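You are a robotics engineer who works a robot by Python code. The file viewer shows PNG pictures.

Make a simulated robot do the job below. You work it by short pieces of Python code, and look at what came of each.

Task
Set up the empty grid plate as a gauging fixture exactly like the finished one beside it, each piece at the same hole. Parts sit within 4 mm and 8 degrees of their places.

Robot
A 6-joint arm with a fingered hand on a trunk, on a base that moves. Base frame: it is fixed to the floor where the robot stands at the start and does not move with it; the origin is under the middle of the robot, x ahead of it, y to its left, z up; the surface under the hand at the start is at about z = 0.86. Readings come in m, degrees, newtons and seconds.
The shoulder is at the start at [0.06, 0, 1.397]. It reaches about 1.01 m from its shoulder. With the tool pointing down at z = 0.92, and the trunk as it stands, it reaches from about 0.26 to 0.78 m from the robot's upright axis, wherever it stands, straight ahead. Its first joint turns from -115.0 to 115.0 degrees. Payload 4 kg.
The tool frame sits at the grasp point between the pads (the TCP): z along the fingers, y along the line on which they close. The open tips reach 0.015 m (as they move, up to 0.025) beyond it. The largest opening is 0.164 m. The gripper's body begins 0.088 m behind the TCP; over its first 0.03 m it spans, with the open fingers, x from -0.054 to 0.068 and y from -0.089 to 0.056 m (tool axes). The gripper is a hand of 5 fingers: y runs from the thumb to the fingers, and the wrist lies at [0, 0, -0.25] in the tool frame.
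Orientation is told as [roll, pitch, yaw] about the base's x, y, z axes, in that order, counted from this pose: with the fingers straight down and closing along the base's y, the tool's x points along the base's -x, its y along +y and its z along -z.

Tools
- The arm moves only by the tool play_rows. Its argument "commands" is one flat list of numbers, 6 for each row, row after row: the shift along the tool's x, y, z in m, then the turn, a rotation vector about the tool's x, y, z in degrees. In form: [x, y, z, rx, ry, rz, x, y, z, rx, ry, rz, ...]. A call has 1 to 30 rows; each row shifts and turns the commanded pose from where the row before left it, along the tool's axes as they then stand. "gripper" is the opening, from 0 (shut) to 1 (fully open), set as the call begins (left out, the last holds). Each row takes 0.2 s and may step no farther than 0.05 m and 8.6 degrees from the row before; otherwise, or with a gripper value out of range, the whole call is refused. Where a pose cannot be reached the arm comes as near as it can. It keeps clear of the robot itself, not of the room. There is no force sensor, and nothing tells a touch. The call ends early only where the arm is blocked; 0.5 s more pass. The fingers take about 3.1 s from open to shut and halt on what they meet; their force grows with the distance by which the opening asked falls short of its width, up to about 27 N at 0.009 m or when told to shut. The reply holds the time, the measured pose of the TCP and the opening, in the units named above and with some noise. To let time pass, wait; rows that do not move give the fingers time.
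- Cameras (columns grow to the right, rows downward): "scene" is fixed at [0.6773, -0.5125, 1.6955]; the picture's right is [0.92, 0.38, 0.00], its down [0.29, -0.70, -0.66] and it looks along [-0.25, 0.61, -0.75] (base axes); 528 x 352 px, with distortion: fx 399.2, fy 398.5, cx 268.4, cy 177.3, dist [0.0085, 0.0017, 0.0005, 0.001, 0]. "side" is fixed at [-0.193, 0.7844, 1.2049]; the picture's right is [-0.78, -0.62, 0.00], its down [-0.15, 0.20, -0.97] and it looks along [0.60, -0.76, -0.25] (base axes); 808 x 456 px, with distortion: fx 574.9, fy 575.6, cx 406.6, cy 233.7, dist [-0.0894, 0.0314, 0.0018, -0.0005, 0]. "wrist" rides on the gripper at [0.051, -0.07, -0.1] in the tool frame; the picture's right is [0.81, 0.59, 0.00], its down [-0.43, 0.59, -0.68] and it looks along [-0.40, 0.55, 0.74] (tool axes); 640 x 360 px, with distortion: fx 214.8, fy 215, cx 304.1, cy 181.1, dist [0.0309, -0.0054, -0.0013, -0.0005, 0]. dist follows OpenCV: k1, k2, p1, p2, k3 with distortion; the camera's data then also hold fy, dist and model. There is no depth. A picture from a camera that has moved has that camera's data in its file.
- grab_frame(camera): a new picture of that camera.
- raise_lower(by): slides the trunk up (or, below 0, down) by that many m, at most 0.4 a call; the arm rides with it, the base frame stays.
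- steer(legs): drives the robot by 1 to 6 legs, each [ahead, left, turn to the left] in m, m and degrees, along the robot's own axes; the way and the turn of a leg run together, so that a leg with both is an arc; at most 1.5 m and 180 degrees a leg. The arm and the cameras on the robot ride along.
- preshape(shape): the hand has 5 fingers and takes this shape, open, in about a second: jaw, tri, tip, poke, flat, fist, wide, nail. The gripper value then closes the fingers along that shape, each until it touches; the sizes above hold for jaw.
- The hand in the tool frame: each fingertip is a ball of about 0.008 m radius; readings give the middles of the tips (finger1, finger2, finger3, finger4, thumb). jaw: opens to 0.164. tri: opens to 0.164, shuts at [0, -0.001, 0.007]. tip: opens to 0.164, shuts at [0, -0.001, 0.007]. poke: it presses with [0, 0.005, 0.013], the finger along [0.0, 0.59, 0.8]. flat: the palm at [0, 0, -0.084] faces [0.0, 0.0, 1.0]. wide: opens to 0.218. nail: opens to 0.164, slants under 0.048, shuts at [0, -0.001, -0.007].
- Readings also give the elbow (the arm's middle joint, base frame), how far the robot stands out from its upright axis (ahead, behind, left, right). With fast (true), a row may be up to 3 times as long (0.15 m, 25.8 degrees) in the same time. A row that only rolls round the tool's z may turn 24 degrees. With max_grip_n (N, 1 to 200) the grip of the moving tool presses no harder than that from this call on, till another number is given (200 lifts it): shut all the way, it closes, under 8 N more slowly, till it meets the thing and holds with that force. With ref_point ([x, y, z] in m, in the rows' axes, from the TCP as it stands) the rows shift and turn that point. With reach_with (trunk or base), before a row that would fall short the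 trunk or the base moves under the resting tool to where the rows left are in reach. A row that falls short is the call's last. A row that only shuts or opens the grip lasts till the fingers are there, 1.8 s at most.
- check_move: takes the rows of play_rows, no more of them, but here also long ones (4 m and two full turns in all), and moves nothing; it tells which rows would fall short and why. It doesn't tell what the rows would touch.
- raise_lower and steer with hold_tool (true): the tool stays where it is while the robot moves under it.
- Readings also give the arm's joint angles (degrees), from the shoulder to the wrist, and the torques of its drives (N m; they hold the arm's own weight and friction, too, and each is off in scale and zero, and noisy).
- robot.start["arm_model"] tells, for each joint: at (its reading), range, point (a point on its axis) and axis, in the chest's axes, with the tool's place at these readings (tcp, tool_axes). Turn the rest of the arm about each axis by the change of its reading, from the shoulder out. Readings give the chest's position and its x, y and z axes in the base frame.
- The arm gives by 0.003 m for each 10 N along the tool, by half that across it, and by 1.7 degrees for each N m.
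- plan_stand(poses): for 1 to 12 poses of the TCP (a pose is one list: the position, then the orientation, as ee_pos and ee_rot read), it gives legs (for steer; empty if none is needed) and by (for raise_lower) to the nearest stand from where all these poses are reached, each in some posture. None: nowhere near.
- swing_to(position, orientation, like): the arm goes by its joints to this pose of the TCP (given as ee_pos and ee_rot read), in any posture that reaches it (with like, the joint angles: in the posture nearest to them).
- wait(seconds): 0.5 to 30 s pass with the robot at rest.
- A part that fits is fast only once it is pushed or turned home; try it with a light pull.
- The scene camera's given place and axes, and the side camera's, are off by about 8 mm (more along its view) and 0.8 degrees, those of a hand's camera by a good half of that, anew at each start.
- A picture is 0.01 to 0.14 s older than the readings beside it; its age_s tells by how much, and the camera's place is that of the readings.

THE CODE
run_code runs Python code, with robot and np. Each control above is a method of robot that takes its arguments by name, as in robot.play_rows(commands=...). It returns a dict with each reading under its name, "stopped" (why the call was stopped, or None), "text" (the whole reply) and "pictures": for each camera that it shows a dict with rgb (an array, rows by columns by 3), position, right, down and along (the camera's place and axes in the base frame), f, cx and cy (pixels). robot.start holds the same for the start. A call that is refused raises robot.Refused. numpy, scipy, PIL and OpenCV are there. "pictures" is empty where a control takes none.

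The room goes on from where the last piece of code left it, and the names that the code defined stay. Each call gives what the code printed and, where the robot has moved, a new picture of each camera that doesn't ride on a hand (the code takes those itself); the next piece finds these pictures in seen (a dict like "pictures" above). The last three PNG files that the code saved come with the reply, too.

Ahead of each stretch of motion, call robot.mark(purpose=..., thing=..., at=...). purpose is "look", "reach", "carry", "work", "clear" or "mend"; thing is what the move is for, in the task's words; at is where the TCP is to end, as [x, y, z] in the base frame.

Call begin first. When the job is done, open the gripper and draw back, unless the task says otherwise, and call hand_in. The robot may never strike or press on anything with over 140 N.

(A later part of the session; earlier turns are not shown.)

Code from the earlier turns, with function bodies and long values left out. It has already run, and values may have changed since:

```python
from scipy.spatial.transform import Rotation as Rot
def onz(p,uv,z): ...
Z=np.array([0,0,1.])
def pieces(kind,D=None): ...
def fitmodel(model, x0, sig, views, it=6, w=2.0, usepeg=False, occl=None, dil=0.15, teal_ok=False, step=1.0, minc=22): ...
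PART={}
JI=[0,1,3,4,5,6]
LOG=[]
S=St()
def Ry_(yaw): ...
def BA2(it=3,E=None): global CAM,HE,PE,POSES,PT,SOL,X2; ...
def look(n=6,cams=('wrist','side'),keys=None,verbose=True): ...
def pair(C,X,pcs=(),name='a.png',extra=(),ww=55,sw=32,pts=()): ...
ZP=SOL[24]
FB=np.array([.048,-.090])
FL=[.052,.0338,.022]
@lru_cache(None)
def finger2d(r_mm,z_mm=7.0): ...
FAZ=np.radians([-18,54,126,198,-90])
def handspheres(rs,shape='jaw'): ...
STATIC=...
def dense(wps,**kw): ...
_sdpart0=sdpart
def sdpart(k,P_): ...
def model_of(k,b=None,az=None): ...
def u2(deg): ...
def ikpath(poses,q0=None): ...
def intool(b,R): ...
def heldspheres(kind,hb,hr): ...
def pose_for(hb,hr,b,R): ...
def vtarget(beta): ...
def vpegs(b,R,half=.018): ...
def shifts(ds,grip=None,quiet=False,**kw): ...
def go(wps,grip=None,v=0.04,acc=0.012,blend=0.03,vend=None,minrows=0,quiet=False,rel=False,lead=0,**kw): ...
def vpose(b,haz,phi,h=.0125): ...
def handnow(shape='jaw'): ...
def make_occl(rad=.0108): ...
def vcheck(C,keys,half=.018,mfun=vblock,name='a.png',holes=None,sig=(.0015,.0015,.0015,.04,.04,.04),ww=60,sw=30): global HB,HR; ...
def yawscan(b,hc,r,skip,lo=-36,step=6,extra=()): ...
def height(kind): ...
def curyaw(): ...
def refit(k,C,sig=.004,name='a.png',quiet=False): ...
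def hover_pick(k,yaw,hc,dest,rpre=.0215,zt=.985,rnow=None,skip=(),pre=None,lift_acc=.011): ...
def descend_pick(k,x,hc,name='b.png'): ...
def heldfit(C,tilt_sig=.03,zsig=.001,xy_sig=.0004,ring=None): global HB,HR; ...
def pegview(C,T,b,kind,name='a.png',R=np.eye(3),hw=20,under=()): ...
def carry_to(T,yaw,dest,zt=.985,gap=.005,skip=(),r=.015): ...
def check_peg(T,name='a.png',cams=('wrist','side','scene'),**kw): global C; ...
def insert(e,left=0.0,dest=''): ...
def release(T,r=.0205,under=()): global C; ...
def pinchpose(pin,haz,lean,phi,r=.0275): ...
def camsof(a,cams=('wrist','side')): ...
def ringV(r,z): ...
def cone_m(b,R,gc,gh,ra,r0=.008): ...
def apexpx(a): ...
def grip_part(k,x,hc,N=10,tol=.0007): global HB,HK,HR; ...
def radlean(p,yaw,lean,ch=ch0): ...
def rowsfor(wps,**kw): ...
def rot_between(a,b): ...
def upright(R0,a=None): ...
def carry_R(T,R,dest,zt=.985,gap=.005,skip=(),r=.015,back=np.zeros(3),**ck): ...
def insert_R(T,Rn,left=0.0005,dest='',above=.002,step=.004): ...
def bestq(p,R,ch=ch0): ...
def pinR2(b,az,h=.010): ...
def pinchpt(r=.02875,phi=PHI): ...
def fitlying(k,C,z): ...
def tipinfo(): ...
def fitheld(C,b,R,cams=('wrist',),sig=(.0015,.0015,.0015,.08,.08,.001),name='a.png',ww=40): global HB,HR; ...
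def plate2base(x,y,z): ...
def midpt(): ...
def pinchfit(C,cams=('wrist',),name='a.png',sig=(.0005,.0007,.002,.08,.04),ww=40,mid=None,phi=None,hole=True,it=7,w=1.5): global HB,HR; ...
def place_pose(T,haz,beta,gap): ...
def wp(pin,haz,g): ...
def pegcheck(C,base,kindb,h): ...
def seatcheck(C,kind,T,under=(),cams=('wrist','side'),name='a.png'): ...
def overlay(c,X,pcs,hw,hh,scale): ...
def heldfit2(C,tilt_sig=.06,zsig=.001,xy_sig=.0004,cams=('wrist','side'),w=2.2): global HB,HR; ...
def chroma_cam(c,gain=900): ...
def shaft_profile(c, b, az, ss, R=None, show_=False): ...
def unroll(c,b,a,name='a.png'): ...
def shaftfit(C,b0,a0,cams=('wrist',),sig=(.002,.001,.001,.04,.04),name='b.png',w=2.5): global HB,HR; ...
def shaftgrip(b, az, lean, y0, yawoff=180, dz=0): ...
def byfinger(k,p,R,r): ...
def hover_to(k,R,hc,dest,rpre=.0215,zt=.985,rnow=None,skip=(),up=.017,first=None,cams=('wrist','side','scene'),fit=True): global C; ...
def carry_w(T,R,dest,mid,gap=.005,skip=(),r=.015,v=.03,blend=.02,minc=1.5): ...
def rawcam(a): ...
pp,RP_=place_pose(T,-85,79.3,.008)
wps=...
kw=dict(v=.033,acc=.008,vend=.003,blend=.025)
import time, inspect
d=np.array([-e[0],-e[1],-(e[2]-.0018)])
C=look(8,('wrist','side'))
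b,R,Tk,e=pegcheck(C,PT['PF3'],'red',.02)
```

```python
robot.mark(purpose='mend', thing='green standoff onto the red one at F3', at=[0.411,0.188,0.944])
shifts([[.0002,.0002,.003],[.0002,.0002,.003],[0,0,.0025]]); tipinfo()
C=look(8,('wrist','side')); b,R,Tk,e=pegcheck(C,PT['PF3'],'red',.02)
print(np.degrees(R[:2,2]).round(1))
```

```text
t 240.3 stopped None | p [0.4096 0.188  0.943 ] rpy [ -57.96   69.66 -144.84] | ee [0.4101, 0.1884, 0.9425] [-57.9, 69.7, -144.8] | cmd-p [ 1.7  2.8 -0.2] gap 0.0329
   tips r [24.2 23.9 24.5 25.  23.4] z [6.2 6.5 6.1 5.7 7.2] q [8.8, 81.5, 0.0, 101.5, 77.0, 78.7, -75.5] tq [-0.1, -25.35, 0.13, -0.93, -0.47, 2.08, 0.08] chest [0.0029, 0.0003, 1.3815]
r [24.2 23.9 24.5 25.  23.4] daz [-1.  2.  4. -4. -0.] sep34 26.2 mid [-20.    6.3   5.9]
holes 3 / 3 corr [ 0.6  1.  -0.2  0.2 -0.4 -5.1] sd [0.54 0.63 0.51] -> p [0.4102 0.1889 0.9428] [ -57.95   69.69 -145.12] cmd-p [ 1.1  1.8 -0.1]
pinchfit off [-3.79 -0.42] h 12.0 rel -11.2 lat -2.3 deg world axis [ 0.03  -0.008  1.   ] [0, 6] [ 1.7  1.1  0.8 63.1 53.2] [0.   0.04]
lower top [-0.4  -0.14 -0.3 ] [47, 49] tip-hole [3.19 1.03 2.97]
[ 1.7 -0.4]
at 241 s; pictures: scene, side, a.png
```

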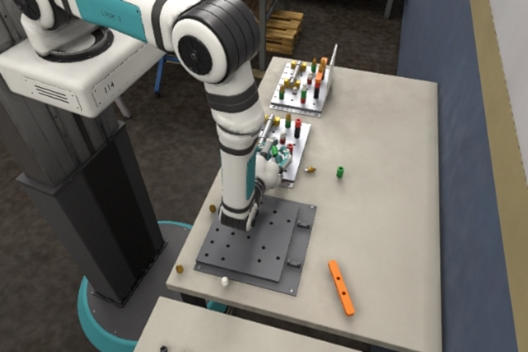

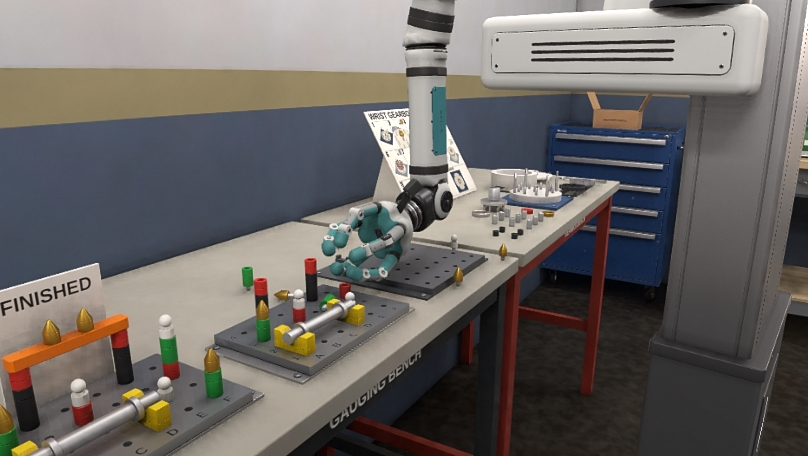

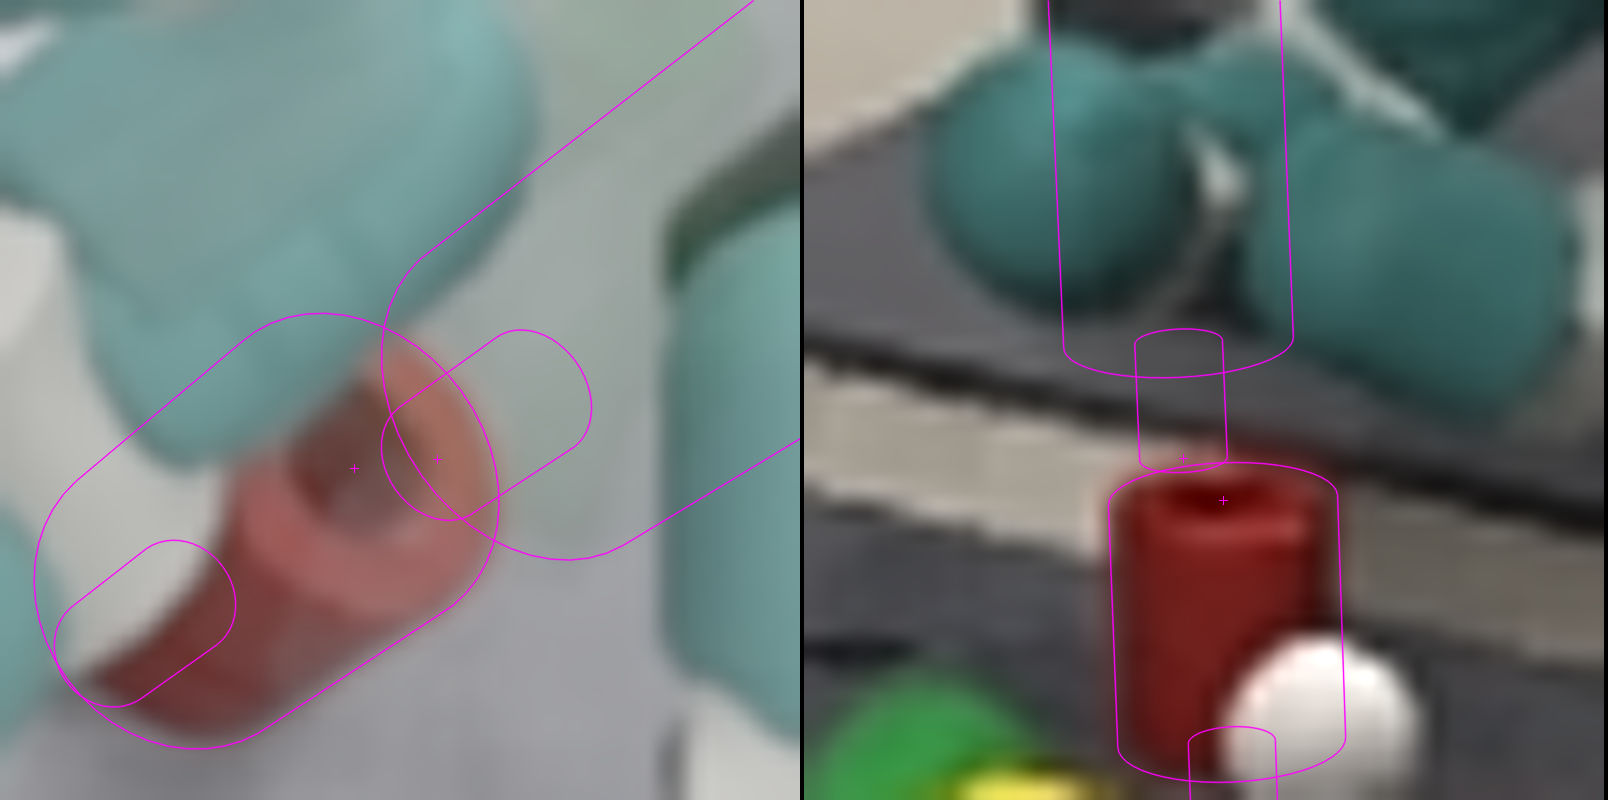

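```python
time.sleep(1.0)
C=look(8,('wrist','side','scene'))
from PIL import Image
w=np.asarray(C['wrist']['rgb']).astype(np.uint8); Image.fromarray(w).resize((1600,900),Image.LANCZOS).save('a.png')
s=np.asarray(C['side']['rgb']).astype(np.uint8); Image.fromarray(s[230:380,210:430]).resize((1540,1050),Image.LANCZOS).save('b.png')
s=np.asarray(C['scene']['rgb']).astype(np.uint8); Image.fromarray(s[100:200,230:350]).resize((1200,1000),Image.LANCZOS).save('c.png')
```

```text
holes 3 / 3 corr [ 0.8  0.9 -0.2  0.2 -0.5 -3.6] sd [0.52 0.62 0.51] -> p [0.4104 0.1889 0.9428] [ -57.95   69.69 -145.03] cmd-p [ 0.9  1.9 -0.1]
at 241 s; pictures: a.png, b.png, c.png
```

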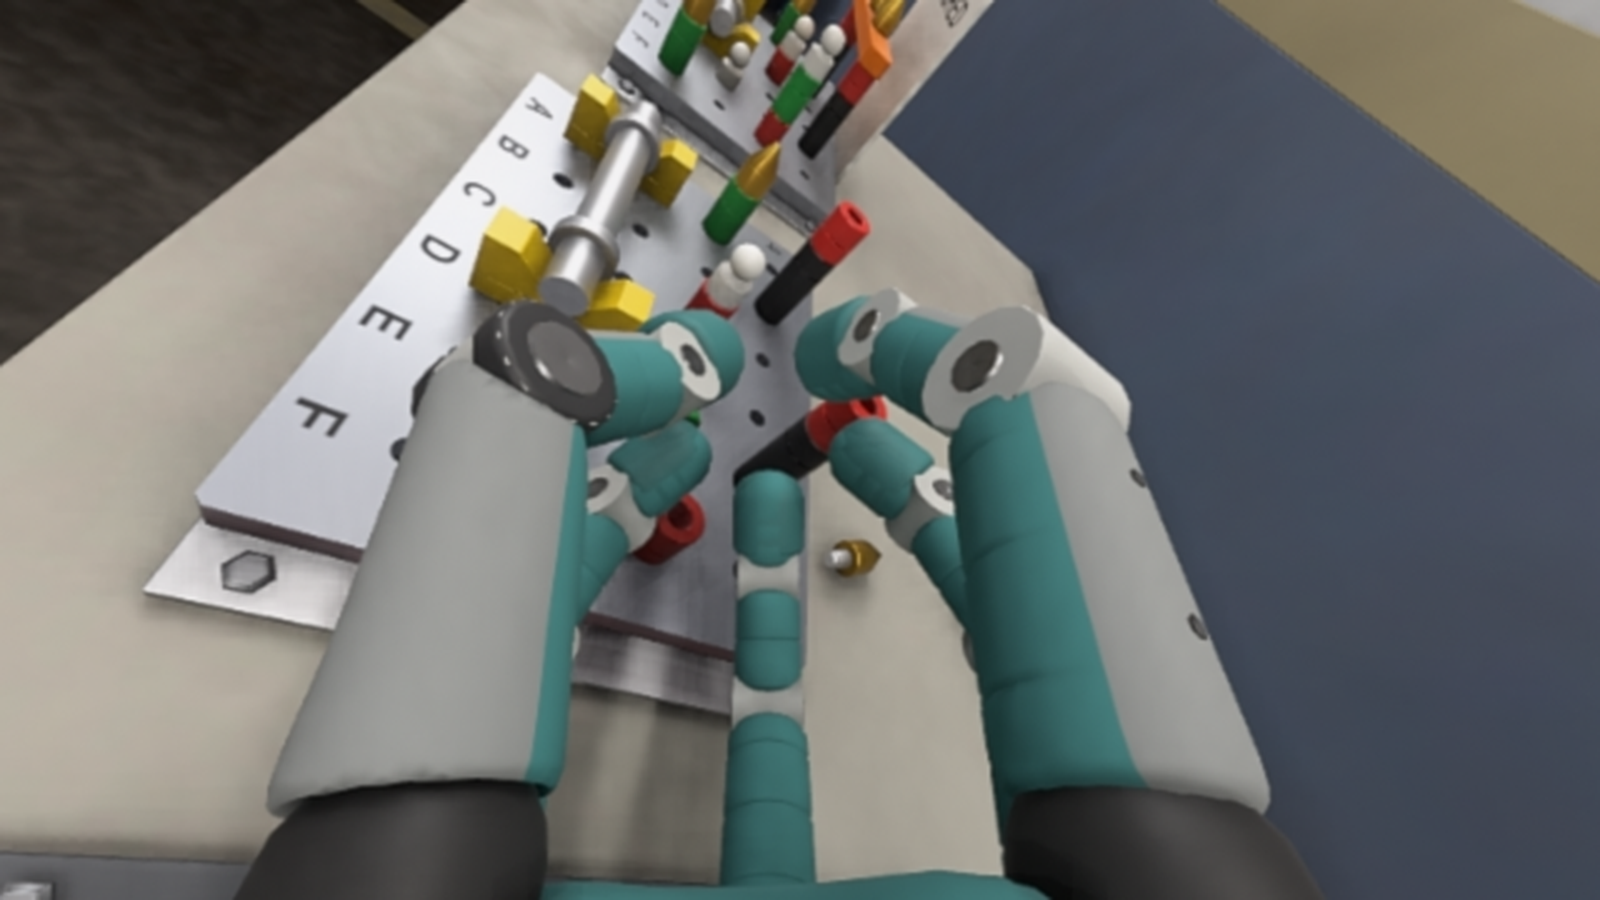

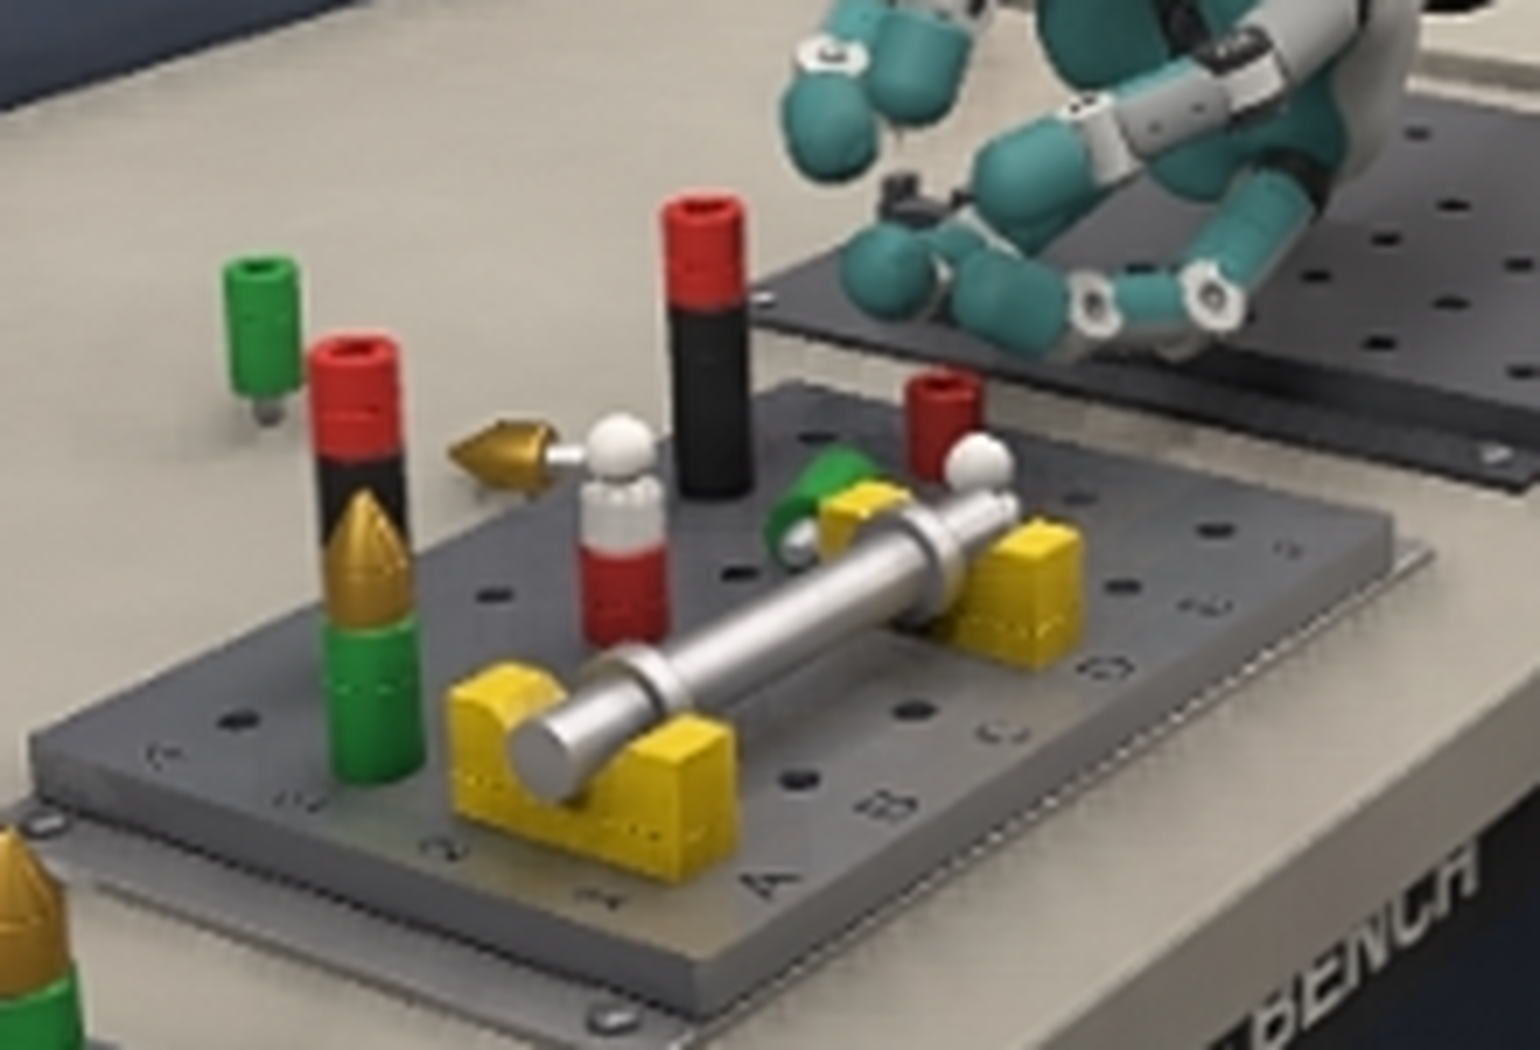

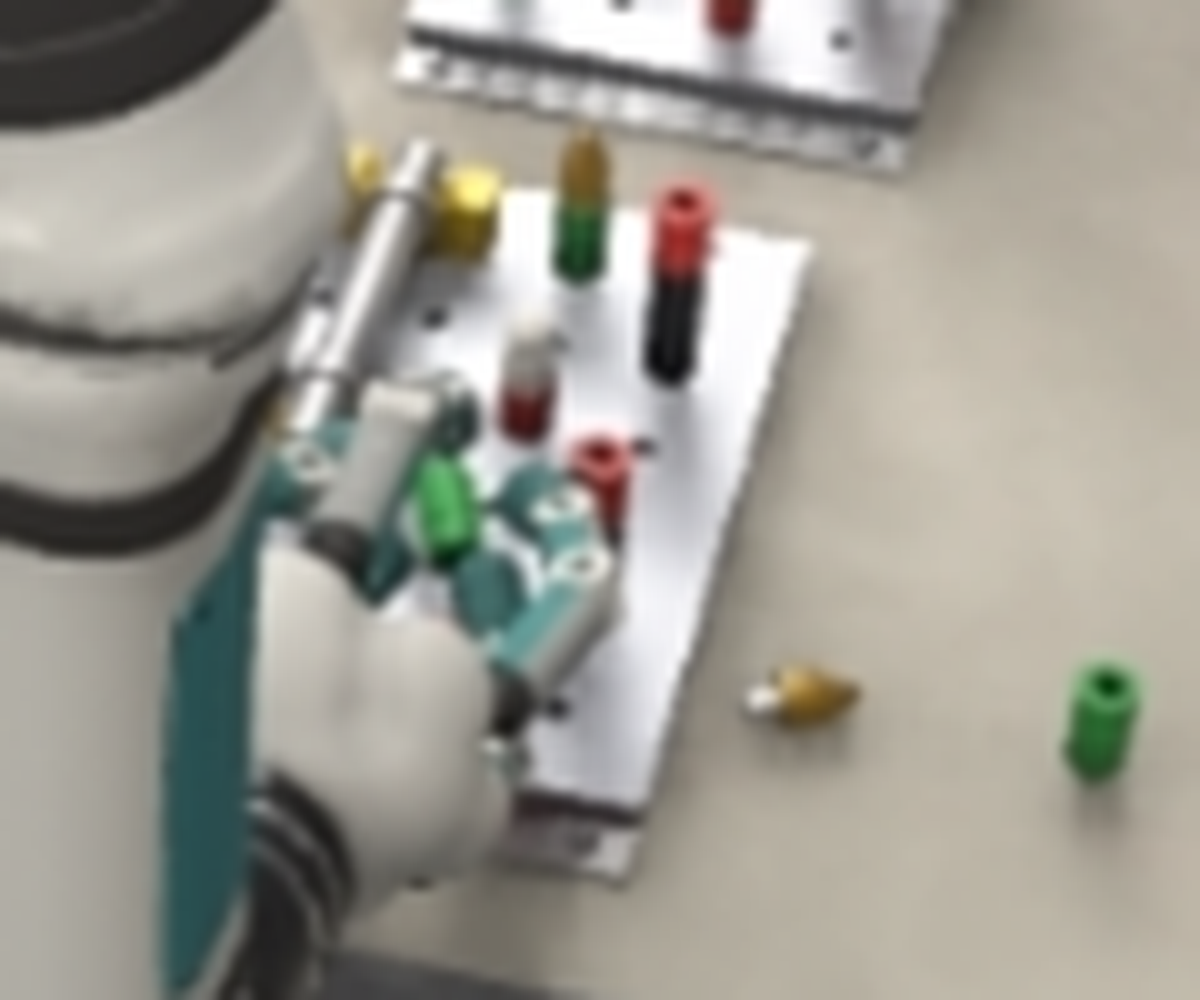

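```python
print({k:(np.round(v['b'],4).tolist(),round(float(np.degrees(v.get('az',0))),1),v.get('lying'),v.get('done')) for k,v in PART.items()})
print(list(STATIC))
pa=onz(C['side'],np.array([[210+800/7-.5,230+545/7-.5]]),ZP+.0089) if True else None
print(pa)
```

```text
{'R1': ([0.4106, 0.1909, 0.8769], 0.0, False, True), 'R3': ([0.3955, 0.2977, 0.8769], 0.0, None, True), 'R4': ([0.4261, 0.3384, 0.9214], 0.0, False, True), 'G1': ([0.3854, 0.3689, 0.8769], 0.0, False, True), 'G2': ([0.5866, 0.2444, 0.8707], 0.0, None, None), 'K1': ([0.4261, 0.3384, 0.8769], -0.0, False, True), 'K2': ([0.4412, 0.2315, 0.8769], 0.0, False, True), 'C1': ([0.3854, 0.3689, 0.9069], 0.0, False, True), 'C3': ([0.324, 0.0005, 0.8707], -0.0, None, None), 'C4': ([0.3368, -0.179, 0.8708], -0.0, None, None), 'W1': ([0.3955, 0.2977, 0.8969], -0.0, False, True), 'W2': ([0.37, 0.2214, 0.8769], 0.0, False, True), 'W3': ([0.4447, -0.1653, 0.8707], 0.0, None, None), 'R2': ([0.4412, 0.2315, 0.9214], 0.0, False, True), 'G3': ([0.2569, 0.3737, 0.8701], 185.4, True, None), 'C2': ([0.4985, 0.2332, 0.8693], 23.6, True, None), 'V1': ([0.332, 0.3614, 0.8769], 8.1, None, True), 'V2': ([0.3471, 0.2545, 0.8769], 8.1, False, True), 'BAR': ([0.6835, -0.0742, 0.871], 126.0, None, None), 'SHAFT': ([0.3395, 0.308, 0.8963], 98.1, None, True)}
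['bench', 'bench2', 'wall', 'plate', 'flange', 'tray', 'traybase', 'cradle1', 'cradle2', 'model', 'modelbar']
[[0.38666912 0.25803104 0.88583436]]
at 241 s; pictures: none, as the robot has not moved
```

```python
pb=onz(C['scene'],np.array([[230+437/10-.5,100+470/10-.5],[230+455/10-.5,100+555/10-.5]]),ZP+.0089); print(pb)
PART['G3'].update(b=np.r_[.390,.251,ZP+.0089],az=np.radians(-50),lying=True)
x0=np.r_[PART['G3']['b'],PART['G3']['az']]
x,inf=fitmodel(lambda x:model_of('G3',x[:3],x[3]),x0,[.004,.004,.00005,.15],[C['side'],C['scene']],w=2,step=.7,it=10,teal_ok=True,occl=make_occl(),minc=18)
print(x,np.degrees(x[3]),inf['n'])
pair(C,x[:3]+u2(np.degrees(x[3]))*.012,model_of('G3',x[:3],x[3]),ww=40,sw=24)
```

```text
[[0.3828094  0.26110562 0.88583436]
 [0.40062109 0.23164114 0.88583436]]
[ 0.38702352  0.25612112  0.88584244 -1.05098622] -60.21707479530078 [29, 19]
at 241 s; pictures: a.png
```

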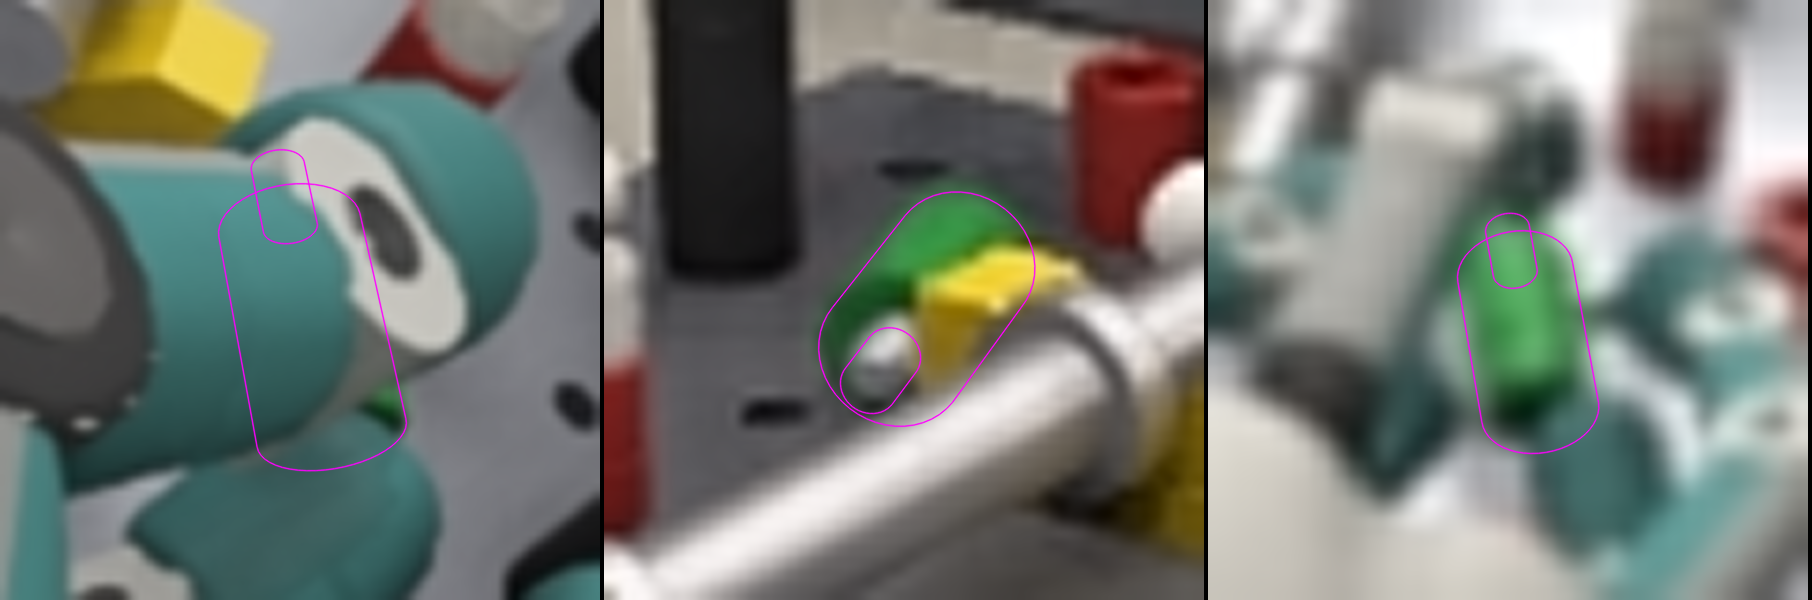

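```python
PART['G3'].update(b=x[:3].copy(),az=float(x[3]),lying=True)
seen_sh={}
for r in LOG:
    seen_sh.setdefault(r.get('shape'),[]).append((r['clock'],r['finger_gap'],r['fingertips']))
for k,v in seen_sh.items(): print(k,len(v),v[0],v[-1])
print(robot.start.keys())
print(FB,FL,np.degrees(FAZ))
for r_ in (8.,17.,22.,30.,45.,90.): print(r_,(finger2d(r_)*1000).round(1).tolist())
print((finger2d(119.,-12.)*1000).round(1).tolist())
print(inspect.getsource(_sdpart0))
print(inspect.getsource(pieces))
```

```text
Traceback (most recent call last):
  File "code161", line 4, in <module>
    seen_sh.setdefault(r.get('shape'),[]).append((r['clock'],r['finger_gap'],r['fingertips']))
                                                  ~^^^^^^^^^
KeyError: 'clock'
at 241 s; pictures: none, as the robot has not moved
```

```python
seen_sh={}
for r in LOG:
    seen_sh.setdefault(r.get('shape'),[]).append((r.get('clock'),r.get('finger_gap'),r.get('fingertips')))
for k,v in seen_sh.items(): print(k,len(v),v[0],v[-1])
print(robot.start.keys())
print(FB,FL,np.degrees(FAZ))
for r_ in (8.,17.,22.,30.,45.,90.): print(r_,(finger2d(r_)*1000).round(1).tolist())
print((finger2d(119.,-12.)*1000).round(1).tolist())
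```

```text
None 119 (None, None, None) (None, None, None)
dict_keys(['stopped', 'text', 'clock', 'ee_pos', 'ee_rot', 'finger_gap', 'shape', 'fingertips', 'joint angles', 'joint torques', 'elbow', 'trunk travel left (down, up)', 'robot x, y, heading', 'stands out', 'chest position', 'chest axes', 'pictures', 'arm_model'])
[ 0.048 -0.09 ] [0.052, 0.0338, 0.022] [-18.  54. 126. 198. -90.]
8.0 [[48.0, -90.0], [39.3, -38.7], [22.9, -9.1], [8.0, 7.0]]
17.0 [[48.0, -90.0], [48.6, -38.0], [33.2, -7.9], [17.0, 7.0]]
22.0 [[48.0, -90.0], [52.9, -38.2], [38.3, -7.7], [22.0, 7.0]]
30.0 [[48.0, -90.0], [59.0, -39.2], [46.2, -7.9], [30.0, 7.0]]
45.0 [[48.0, -90.0], [68.2, -42.1], [59.7, -9.4], [45.0, 7.0]]
90.0 [[48.0, -90.0], [77.3, -47.0], [87.7, -14.9], [90.0, 7.0]]
[[48.0, -90.0], [90.0, -59.3], [110.0, -32.1], [119.0, -12.0]]
at 241 s; pictures: none, as the robot has not moved
```

```python
g=PART['G3']; ga=np.degrees(g['az']); gc=g['b']+u2(ga)*.015
def tripose(c,taz,lean=0,laz=0,z=None):
    R=Ry_(taz-270)
    if lean: R=Rot.from_rotvec(np.cross(Z,u2(laz))*np.radians(lean)).as_matrix()@R   # side laz is lowered
    return np.r_[c[:2],ZP+.0098 if z is None else z]-R@np.array([0,0,.007]),R
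def trispheres(r):
    return handspheres(r,'tri')
Hc={}
def clr(p,R,r,keys):
    if r not in Hc: Hc[r]=handspheres(r,'tri')
    Hs,Hr,Hn=Hc[r]; P_=Hs@R.T+p; o={}
    for k in keys:
        d=(STATIC[k](P_) if k in STATIC else sdpart(k,P_))-Hr; i=d.argmin(); o[k]=(round(d[i]*1000,1),Hn[i])
    return o
keys=['V2','W2','K2','R2','R1','W1','R3','SHAFT','V1','G1','C1','K1','R4','G3','bench']
res=[]
for taz in range(24,62,4):
  for dx in np.arange(-.002,.0081,.002):
    for dy in np.arange(-.006,.0061,.002):
      for r in (.0215,.023,.025):
        p,R=tripose(gc+[dx,dy,0],taz,9,-50)
        o=clr(p,R,r,keys); m_=min(v[0] for v in o.values()); res.append((m_,taz,round(dx*1000),round(dy*1000),r,sorted([(v[0],k,v[1]) for k,v in o.items()])[:5]))
res.sort(key=lambda t:-t[0])
for t in res[:14]: print(t)
```

```text
(np.float64(-0.3), 32, 6, -6, 0.023, [(np.float64(-0.3), 'G3', 'f3.2'), (np.float64(-0.1), 'SHAFT', 'f3.2'), (np.float64(0.4), 'W2', 'f3.2'), (np.float64(1.4), 'V2', 'f3.2'), (np.float64(4.4), 'C1', 'f4.2')])
(np.float64(-0.3), 32, 8, -6, 0.025, [(np.float64(-0.3), 'G3', 'f3.2'), (np.float64(-0.1), 'SHAFT', 'f3.2'), (np.float64(0.5), 'W2', 'f3.2'), (np.float64(1.3), 'V2', 'f3.2'), (np.float64(3.4), 'C1', 'f4.2')])
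(np.float64(-0.4), 36, 6, -4, 0.023, [(np.float64(-0.4), 'G3', 'f3.2'), (np.float64(0.1), 'SHAFT', 'f3.2'), (np.float64(0.1), 'W2', 'f3.2'), (np.float64(1.9), 'V2', 'f3.2'), (np.float64(4.2), 'R1', 'f2.1')])
(np.float64(-0.4), 36, 8, -4, 0.025, [(np.float64(-0.4), 'G3', 'f3.2'), (np.float64(0.1), 'W2', 'f3.2'), (np.float64(0.2), 'SHAFT', 'f3.2'), (np.float64(1.9), 'V2', 'f3.2'), (np.float64(2.2), 'R1', 'f2.1')])
(np.float64(-0.5), 32, 4, -6, 0.0215, [(np.float64(-0.5), 'SHAFT', 'f3.2'), (np.float64(0.1), 'G3', 'f3.2'), (np.float64(0.3), 'W2', 'f3.2'), (np.float64(1.4), 'V2', 'f3.2'), (np.float64(5.5), 'C1', 'f4.2')])
(np.float64(-0.5), 40, 6, -2, 0.025, [(np.float64(-0.5), 'SHAFT', 'f3.2'), (np.float64(-0.1), 'W2', 'f3.2'), (np.float64(0.3), 'G3', 'f2.2'), (np.float64(1.6), 'V2', 'f3.2'), (np.float64(1.9), 'R1', 'f2.1')])
(np.float64(-0.6), 40, 8, -2, 0.025, [(np.float64(-0.6), 'G3', 'f3.2'), (np.float64(-0.3), 'W2', 'f3.2'), (np.float64(0.1), 'R1', 'f2.1'), (np.float64(0.7), 'SHAFT', 'f3.2'), (np.float64(1.9), 'V2', 'f3.2')])
(np.float64(-1.0), 36, 4, -4, 0.0215, [(np.float64(-1.0), 'G3', 'f2.2'), (np.float64(-0.3), 'SHAFT', 'f3.2'), (np.float64(0.1), 'W2', 'f3.2'), (np.float64(1.8), 'V2', 'f3.2'), (np.float64(6.2), 'R1', 'f2.1')])
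(np.float64(-1.0), 36, 6, -4, 0.025, [(np.float64(-1.0), 'SHAFT', 'f3.2'), (np.float64(0.3), 'W2', 'f3.2'), (np.float64(1.3), 'G3', 'f3.2'), (np.float64(1.6), 'V2', 'f3.2'), (np.float64(4.1), 'R1', 'f2.1')])
(np.float64(-1.1), 44, -2, -2, 0.0215, [(np.float64(-1.1), 'W2', 'f3.2'), (np.float64(-0.7), 'SHAFT', 'f3.2'), (np.float64(-0.6), 'G3', 'f2.2'), (np.float64(2.3), 'V2', 'f3.2'), (np.float64(7.0), 'R1', 'f2.1')])
(np.float64(-1.1), 44, 6, 0, 0.025, [(np.float64(-1.1), 'G3', 'f2.2'), (np.float64(-0.5), 'W2', 'f3.2'), (np.float64(0.0), 'R1', 'f2.2'), (np.float64(0.2), 'SHAFT', 'f3.2'), (np.float64(1.4), 'V2', 'f3.2')])
(np.float64(-1.1), 48, -2, 0, 0.025, [(np.float64(-1.1), 'W2', 'f3.2'), (np.float64(-0.9), 'SHAFT', 'f3.2'), (np.float64(0.1), 'G3', 'f2.2'), (np.float64(2.1), 'V2', 'f3.2'), (np.float64(4.2), 'R1', 'f2.1')])
(np.float64(-1.2), 28, 6, -6, 0.023, [(np.float64(-1.2), 'G3', 'f3.2'), (np.float64(-1.0), 'V2', 'f3.2'), (np.float64(-0.8), 'SHAFT', 'f3.2'), (np.float64(-0.3), 'C1', 'f4.2'), (np.float64(2.5), 'W2', 'f3.2')])
(np.float64(-1.2), 36, 4, -4, 0.023, [(np.float64(-1.2), 'SHAFT', 'f3.2'), (np.float64(0.3), 'W2', 'f3.2'), (np.float64(0.5), 'G3', 'f2.2'), (np.float64(1.6), 'V2', 'f3.2'), (np.float64(6.0), 'R1', 'f2.1')])
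at 241 s; pictures: none, as the robot has not moved
```

```python
print(JI, robot.start['arm_model'])
for taz in (24,30,36,42):
  for lean,laz in ((0,0),(6,-50),(9,-60),(9,-30),(9,-90),(12,-60)):
    p,R=tripose(gc+u2(30)*.012,taz,lean,laz)
    wps=[(S.p+np.array([0,-.02,.05]),S.R),(np.array([.41,.2,1.03]),Ry_(-160)),(p+Z*.09,R),(p,R)]
    Q=ikpath(dense(wps,v=.04,acc=.01))
    o=clr(p,R,.0235,keys)
    print(taz,lean,laz,Q[-1].round(1),'maxerr',Q[:,-1].max().round(4),sorted([(float(v[0]),k,v[1]) for k,v in o.items() if k!='G3'])[:4])
```

```text
[0, 1, 3, 4, 5, 6] {'at': [-7.75, 21.45, 0.0, 117.92, -0.02, 40.62, -82.22], 'range': [[-112.0, 112.0], [-18.0, 155.0], [0.0, 0.0], [2.0, 147.0], [-164.0, 164.0], [-81.0, 81.0], [-172.0, 172.0]], 'point': [[0.0583, -0.0014, -0.0996], [0.0582, -0.0015, 0.0004], [0.0964, 0.0036, 0.099], [0.2215, 0.0204, 0.3147], [0.3344, 0.0359, 0.2421], [0.512, 0.0602, 0.0337], [0.5121, 0.0603, -0.0363]], 'axis': [[0.0013, 0.0011, -1.0], [-0.1349, 0.9909, 0.0009], [0.0, 0.0, 0.0], [-0.1349, 0.9909, 0.0009], [0.6462, 0.0886, -0.758], [-0.1352, 0.9908, 0.0006], [0.0016, 0.0009, -1.0]], 'slides': [False, False, False, False, False, False, False], 'tcp': [0.5124, 0.0605, -0.2163], 'tool_axes': [[-1.0, 0.0002, -0.0016], [0.0002, 1.0, 0.0009], [0.0016, 0.0009, -1.0]]}
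24 0 0 [-34.5  57.8 113.5  18.4   7.9 172.    9.8] maxerr 13.9686 [(-12.6, 'V2', 'f3.2'), (-10.7, 'G1', 'f4.2'), (-9.9, 'C1', 'f4.2'), (0.3, 'W2', 'f2.1')]
24 6 -50 [-32.5  58.3 111.9  29.5  12.2 159.5   0. ] maxerr 0.0 [(-10.5, 'V2', 'f3.2'), (-8.7, 'C1', 'f4.2'), (-0.4, 'G1', 'f4.2'), (1.3, 'W2', 'f2.1')]
24 9 -60 [-30.6  58.4 112.6  45.5  12.7 141.9   0. ] maxerr 0.0 [(-10.4, 'V2', 'f3.2'), (-6.1, 'C1', 'f4.2'), (1.4, 'W2', 'f2.1'), (3.5, 'SHAFT', 'f3.2')]
24 9 -30 [-31.3  59.3 109.   26.6  17.8 161.5   0. ] maxerr 0.0 [(-9.7, 'V2', 'f3.2'), (-7.0, 'C1', 'f4.2'), (0.2, 'G1', 'f4.2'), (2.2, 'W2', 'f2.2')]
24 9 -90 [-31.4  57.6 115.9  77.3   7.9 110.6   0. ] maxerr 0.0 [(-11.6, 'V2', 'f3.2'), (-6.6, 'C1', 'f4.2'), (0.6, 'W2', 'f2.1'), (1.2, 'SHAFT', 'f3.2')]
24 12 -60 [-28.8  58.8 112.3  53.1  15.1 132.6   0. ] maxerr 0.0 [(-10.2, 'V2', 'f3.2'), (-2.6, 'C1', 'f4.2'), (1.8, 'W2', 'f2.2'), (4.5, 'SHAFT', 'f3.2')]
30 0 0 [-34.9  57.9 113.   12.8   8.7 172.    7.1] maxerr 10.0217 [(-12.6, 'V2', 'f3.2'), (-10.8, 'C1', 'f4.2'), (-10.7, 'G1', 'f4.2'), (-0.1, 'SHAFT', 'f3.2')]
30 6 -50 [-32.5  58.3 111.9  29.5  12.2 153.5   0. ] maxerr 0.0 [(-11.8, 'C1', 'f4.2'), (-11.2, 'V2', 'f3.2'), (0.3, 'G1', 'f4.2'), (1.8, 'SHAFT', 'f3.2')]
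30 9 -60 [-30.6  58.4 112.6  45.5  12.7 135.9   0. ] maxerr 0.0 [(-10.7, 'V2', 'f3.2'), (-8.1, 'C1', 'f4.2'), (2.2, 'SHAFT', 'f3.2'), (4.9, 'W2', 'f2.2')]
30 9 -30 [-31.3  59.3 109.   26.6  17.8 155.5   0. ] maxerr 0.0 [(-11.4, 'C1', 'f4.2'), (-10.8, 'V2', 'f3.2'), (1.6, 'G1', 'f4.2'), (4.2, 'SHAFT', 'f3.2')]
30 9 -90 [-31.4  57.6 115.9  77.3   7.9 104.6   0. ] maxerr 0.0 [(-11.2, 'V2', 'f3.2'), (-6.3, 'C1', 'f4.2'), (-0.2, 'SHAFT', 'f3.2'), (4.2, 'W2', 'f2.2')]
30 12 -60 [-28.8  58.8 112.3  53.1  15.1 126.6   0. ] maxerr 0.0 [(-10.2, 'V2', 'f3.2'), (-4.6, 'C1', 'f4.2'), (3.0, 'SHAFT', 'f3.2'), (4.9, 'W2', 'f2.2')]
36 0 0 [-35.3  57.9 112.6   7.3   9.3 172.    4.2] maxerr 5.8196 [(-9.3, 'V2', 'f3.1'), (-0.9, 'SHAFT', 'f3.2'), (0.0, 'G1', 'f4.2'), (0.4, 'V1', 'f4.2')]
36 6 -50 [-32.5  58.3 111.9  29.5  12.2 147.5   0. ] maxerr 0.0 [(-8.1, 'V2', 'f3.2'), (0.2, 'C1', 'f4.2'), (1.0, 'SHAFT', 'f3.2'), (4.0, 'G1', 'f4.2')]
36 9 -60 [-30.6  58.4 112.6  45.5  12.7 129.9   0. ] maxerr 0.0 [(-7.4, 'V2', 'f3.2'), (1.2, 'SHAFT', 'f3.2'), (1.3, 'C1', 'f4.2'), (5.5, 'R1', 'f2.1')]
36 9 -30 [-31.3  59.3 109.   26.6  17.8 149.5   0. ] maxerr 0.0 [(-7.7, 'V2', 'f3.2'), (-1.5, 'C1', 'f4.2'), (3.3, 'SHAFT', 'f3.2'), (4.9, 'G1', 'f4.2')]
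36 9 -90 [-31.4  57.6 115.9  77.3   7.9  98.6   0. ] maxerr 0.0 [(-7.6, 'V2', 'f3.1'), (-1.2, 'SHAFT', 'f3.2'), (3.2, 'C1', 'f4.2'), (5.8, 'R1', 'f2.1')]
36 12 -60 [-28.8  58.8 112.3  53.1  15.1 120.6   0. ] maxerr 0.0 [(-6.9, 'V2', 'f3.2'), (1.9, 'SHAFT', 'f3.2'), (4.1, 'C1', 'f4.2'), (4.2, 'R1', 'f2.1')]
42 0 0 [-35.9  58.  112.5   1.8   9.6 172.    1.1] maxerr 1.5096 [(-5.7, 'V2', 'f3.1'), (-4.7, 'V1', 'f4.2'), (-1.2, 'SHAFT', 'f3.2'), (5.3, 'R1', 'f2.2')]
42 6 -50 [-32.5  58.3 111.9  29.5  12.2 141.5   0. ] maxerr 0.0 [(-4.6, 'V2', 'f3.2'), (0.5, 'SHAFT', 'f3.2'), (3.3, 'R1', 'f2.2'), (6.5, 'W2', 'f3.2')]
42 9 -60 [-30.6  58.4 112.6  45.5  12.7 123.9   0. ] maxerr 0.0 [(-4.3, 'V2', 'f3.2'), (0.7, 'SHAFT', 'f3.2'), (1.8, 'R1', 'f2.1'), (5.9, 'W2', 'f3.2')]
42 9 -30 [-31.3  59.3 109.   26.6  17.8 143.5   0. ] maxerr 0.0 [(-4.3, 'V2', 'f3.2'), (2.8, 'R1', 'f2.2'), (2.8, 'SHAFT', 'f3.2'), (6.9, 'W2', 'f3.2')]
42 9 -90 [-31.4  57.6 115.9  77.3   7.9  92.6   0. ] maxerr 0.0 [(-4.5, 'V2', 'f3.2'), (-1.6, 'SHAFT', 'f3.2'), (1.9, 'R1', 'f2.1'), (5.3, 'W2', 'f3.1')]
42 12 -60 [-28.8  58.8 112.3  53.1  15.1 114.6   0. ] maxerr 0.0 [(-4.0, 'V2', 'f3.2'), (0.3, 'R1', 'f2.1'), (1.4, 'SHAFT', 'f3.2'), (5.3, 'W2', 'f3.1')]
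at 241 s; pictures: none, as the robot has not moved
```

```python
from scipy.optimize import minimize
b0=PART['G3']['b'].copy()
okeys=['V2','W2','K2','R2','R1','W1','R3','SHAFT','V1','G1','C1','K1','R4','C2','bench']
def evalg(s,taz,dl,da,lx,ly,r=.0225,z=ZP+.0105,full=False):
    PART['G3']['b']=b0+u2(ga+90)*s; c=gc+u2(ga+90)*(s+dl)+u2(ga)*da
    lean=np.hypot(lx,ly); laz=np.degrees(np.arctan2(ly,lx))+ga
    p,R=tripose(c,taz,lean,laz,z); o=clr(p,R,r,okeys+['G3','plate']); PART['G3']['b']=b0
    m_=min([o[k][0] for k in okeys]+[o['G3'][0]+1.5,o['plate'][0]+3.5])
    return (m_,sorted([(float(v[0]),k,v[1]) for k,v in o.items()])[:6]) if full else m_
rng=np.random.default_rng(0); t0=time.time()
for s in (0,.008,.016,.024,.032,.045,.058):
    for side in (30,210):
        best=(-99,None)
        def sample(): return np.array([side+rng.uniform(-18,18),rng.uniform(-.003,.003),rng.uniform(-.003,.003),rng.uniform(-10,10),rng.uniform(-5,5),rng.uniform(.010,.012)])
        lo=np.array([side-18,-.004,-.0035,-10,-5,.0098]); hi=np.array([side+18,.004,.0035,10,5,.0120])
        for i in range(220):
            v=sample() if i<70 else np.clip(best[1]+rng.normal(size=6)*(hi-lo)*.1,lo,hi)
            m_=evalg(s,*v[:5],z=ZP+v[5])
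            if m_>best[0]: best=(m_,v)
        v=best[1]; print(s,side,(v*[1,1000,1000,1,1,1000]).round(1),evalg(s,*v[:5],z=ZP+v[5],full=True))
print(time.time()-t0)
```

```text
0 30 [38.4  1.4  3.5  8.5  5.  10.3] (np.float64(-0.0), [(-1.3, 'G3', 'f2.2'), (-0.7, 'plate', 'f5.2'), (-0.0, 'SHAFT', 'f3.2'), (1.0, 'V2', 'f3.2'), (1.0, 'W2', 'f3.2'), (5.8, 'R1', 'f2.1')])
0 210 [208.8   4.   -3.5 -10.    5.   11.5] (np.float64(-3.3), [(-3.3, 'W2', 'f5.2'), (-2.9, 'K2', 'f3.2'), (-2.1, 'plate', 'f2.2'), (-1.5, 'R2', 'f3.1'), (1.6, 'G3', 'f5.2'), (2.2, 'W1', 'f2.1')])
0.008 30 [44.5 -0.1  3.5  3.1  5.  10.3] (np.float64(1.1), [(-0.9, 'plate', 'f5.2'), (-0.3, 'G3', 'f2.2'), (1.1, 'V2', 'f3.2'), (1.4, 'W2', 'f3.2'), (1.5, 'R1', 'f2.2'), (2.4, 'V1', 'f4.2')])
0.008 210 [208.8   4.   -3.5  -9.5   5.   10. ] (np.float64(-0.3), [(-3.4, 'plate', 'f2.2'), (-0.3, 'W2', 'f5.2'), (-0.2, 'K2', 'f3.1'), (-0.2, 'SHAFT', 'f1.2'), (1.4, 'G3', 'f5.2'), (2.0, 'V2', 'f5.2')])
0.016 30 [48.  -3.2  1.9  3.2 -2.5 11.8] (np.float64(0.2), [(0.2, 'V2', 'f3.2'), (0.4, 'R1', 'f2.2'), (0.4, 'SHAFT', 'f4.2'), (0.6, 'G3', 'f2.2'), (0.6, 'plate', 'f2.2'), (1.4, 'W2', 'f3.1')])
0.016 210 [223.8   4.    3.2  -1.5   4.9  11.7] (np.float64(2.1), [(0.4, 'plate', 'f2.2'), (0.7, 'G3', 'f2.2'), (2.1, 'W2', 'f5.2'), (3.8, 'K2', 'f3.2'), (8.5, 'R3', 'f2.1'), (9.2, 'W1', 'f2.1')])
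0.024 30 [25.8  1.1  0.1 10.   5.  10.8] (np.float64(0.9), [(-1.1, 'plate', 'f5.2'), (-0.6, 'G3', 'f3.2'), (0.9, 'V2', 'f3.2'), (1.7, 'C1', 'f4.2'), (3.1, 'R4', 'f4.1'), (8.4, 'G1', 'f4.2')])
0.024 210 [210.4   2.7  -3.1   5.9  -0.1  11.6] (np.float64(4.2), [(0.7, 'plate', 'f3.2'), (2.7, 'G3', 'f5.2'), (4.6, 'W2', 'f5.2'), (4.7, 'SHAFT', 'f1.2'), (5.3, 'V2', 'f5.1'), (6.2, 'K2', 'f3.2')])
0.032 30 [26.9 -1.3  0.8  9.9  4.5 11.8] (np.float64(3.6), [(0.3, 'plate', 'f5.2'), (2.3, 'G3', 'f3.2'), (3.6, 'R4', 'f4.1'), (5.0, 'C1', 'f4.2'), (5.0, 'V2', 'f3.2'), (11.5, 'G1', 'f4.2')])
0.032 210 [210.5   2.3   1.    8.8  -1.7  12. ] (np.float64(4.5), [(1.0, 'plate', 'f3.2'), (3.1, 'G3', 'f5.2'), (8.0, 'K2', 'f3.2'), (9.2, 'SHAFT', 'f1.2'), (9.8, 'W2', 'f5.1'), (11.4, 'V2', 'f5.2')])
0.045 30 [29.2 -2.3 -0.7  3.8  2.  11.5] (np.float64(4.4), [(1.2, 'plate', 'f5.2'), (2.9, 'G3', 'f5.2'), (4.4, 'K2', 'f2.2'), (5.8, 'R4', 'f4.1'), (9.2, 'C1', 'f4.2'), (9.8, 'G1', 'f4.2')])
0.045 210 [212.3   2.2  -2.1   7.8  -1.5  11.7] (np.float64(4.4), [(0.9, 'plate', 'f3.2'), (2.9, 'G3', 'f2.2'), (5.9, 'SHAFT', 'f1.2'), (15.0, 'V1', 'f1.2'), (16.6, 'bench', 'f3.2'), (17.1, 'V2', 'f5.1')])
0.058 30 [20.9 -4.  -1.3 10.  -0.1 10.8] (np.float64(2.4), [(-0.6, 'plate', 'f2.2'), (1.0, 'G3', 'f5.2'), (2.4, 'K2', 'f2.1'), (3.0, 'W1', 'f3.2'), (5.3, 'R3', 'f3.2'), (6.3, 'R2', 'f2.1')])
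0.058 210 [210.1   2.3   2.4   3.3  -1.4  11.4] (np.float64(4.5), [(1.3, 'plate', 'f5.2'), (3.0, 'G3', 'f5.2'), (4.5, 'V1', 'f1.2'), (8.4, 'SHAFT', 'f1.2'), (12.1, 'K2', 'f5.2'), (15.1, 'C1', 'f1.2')])
18.1521418094635
at 241 s; pictures: none, as the robot has not moved
```

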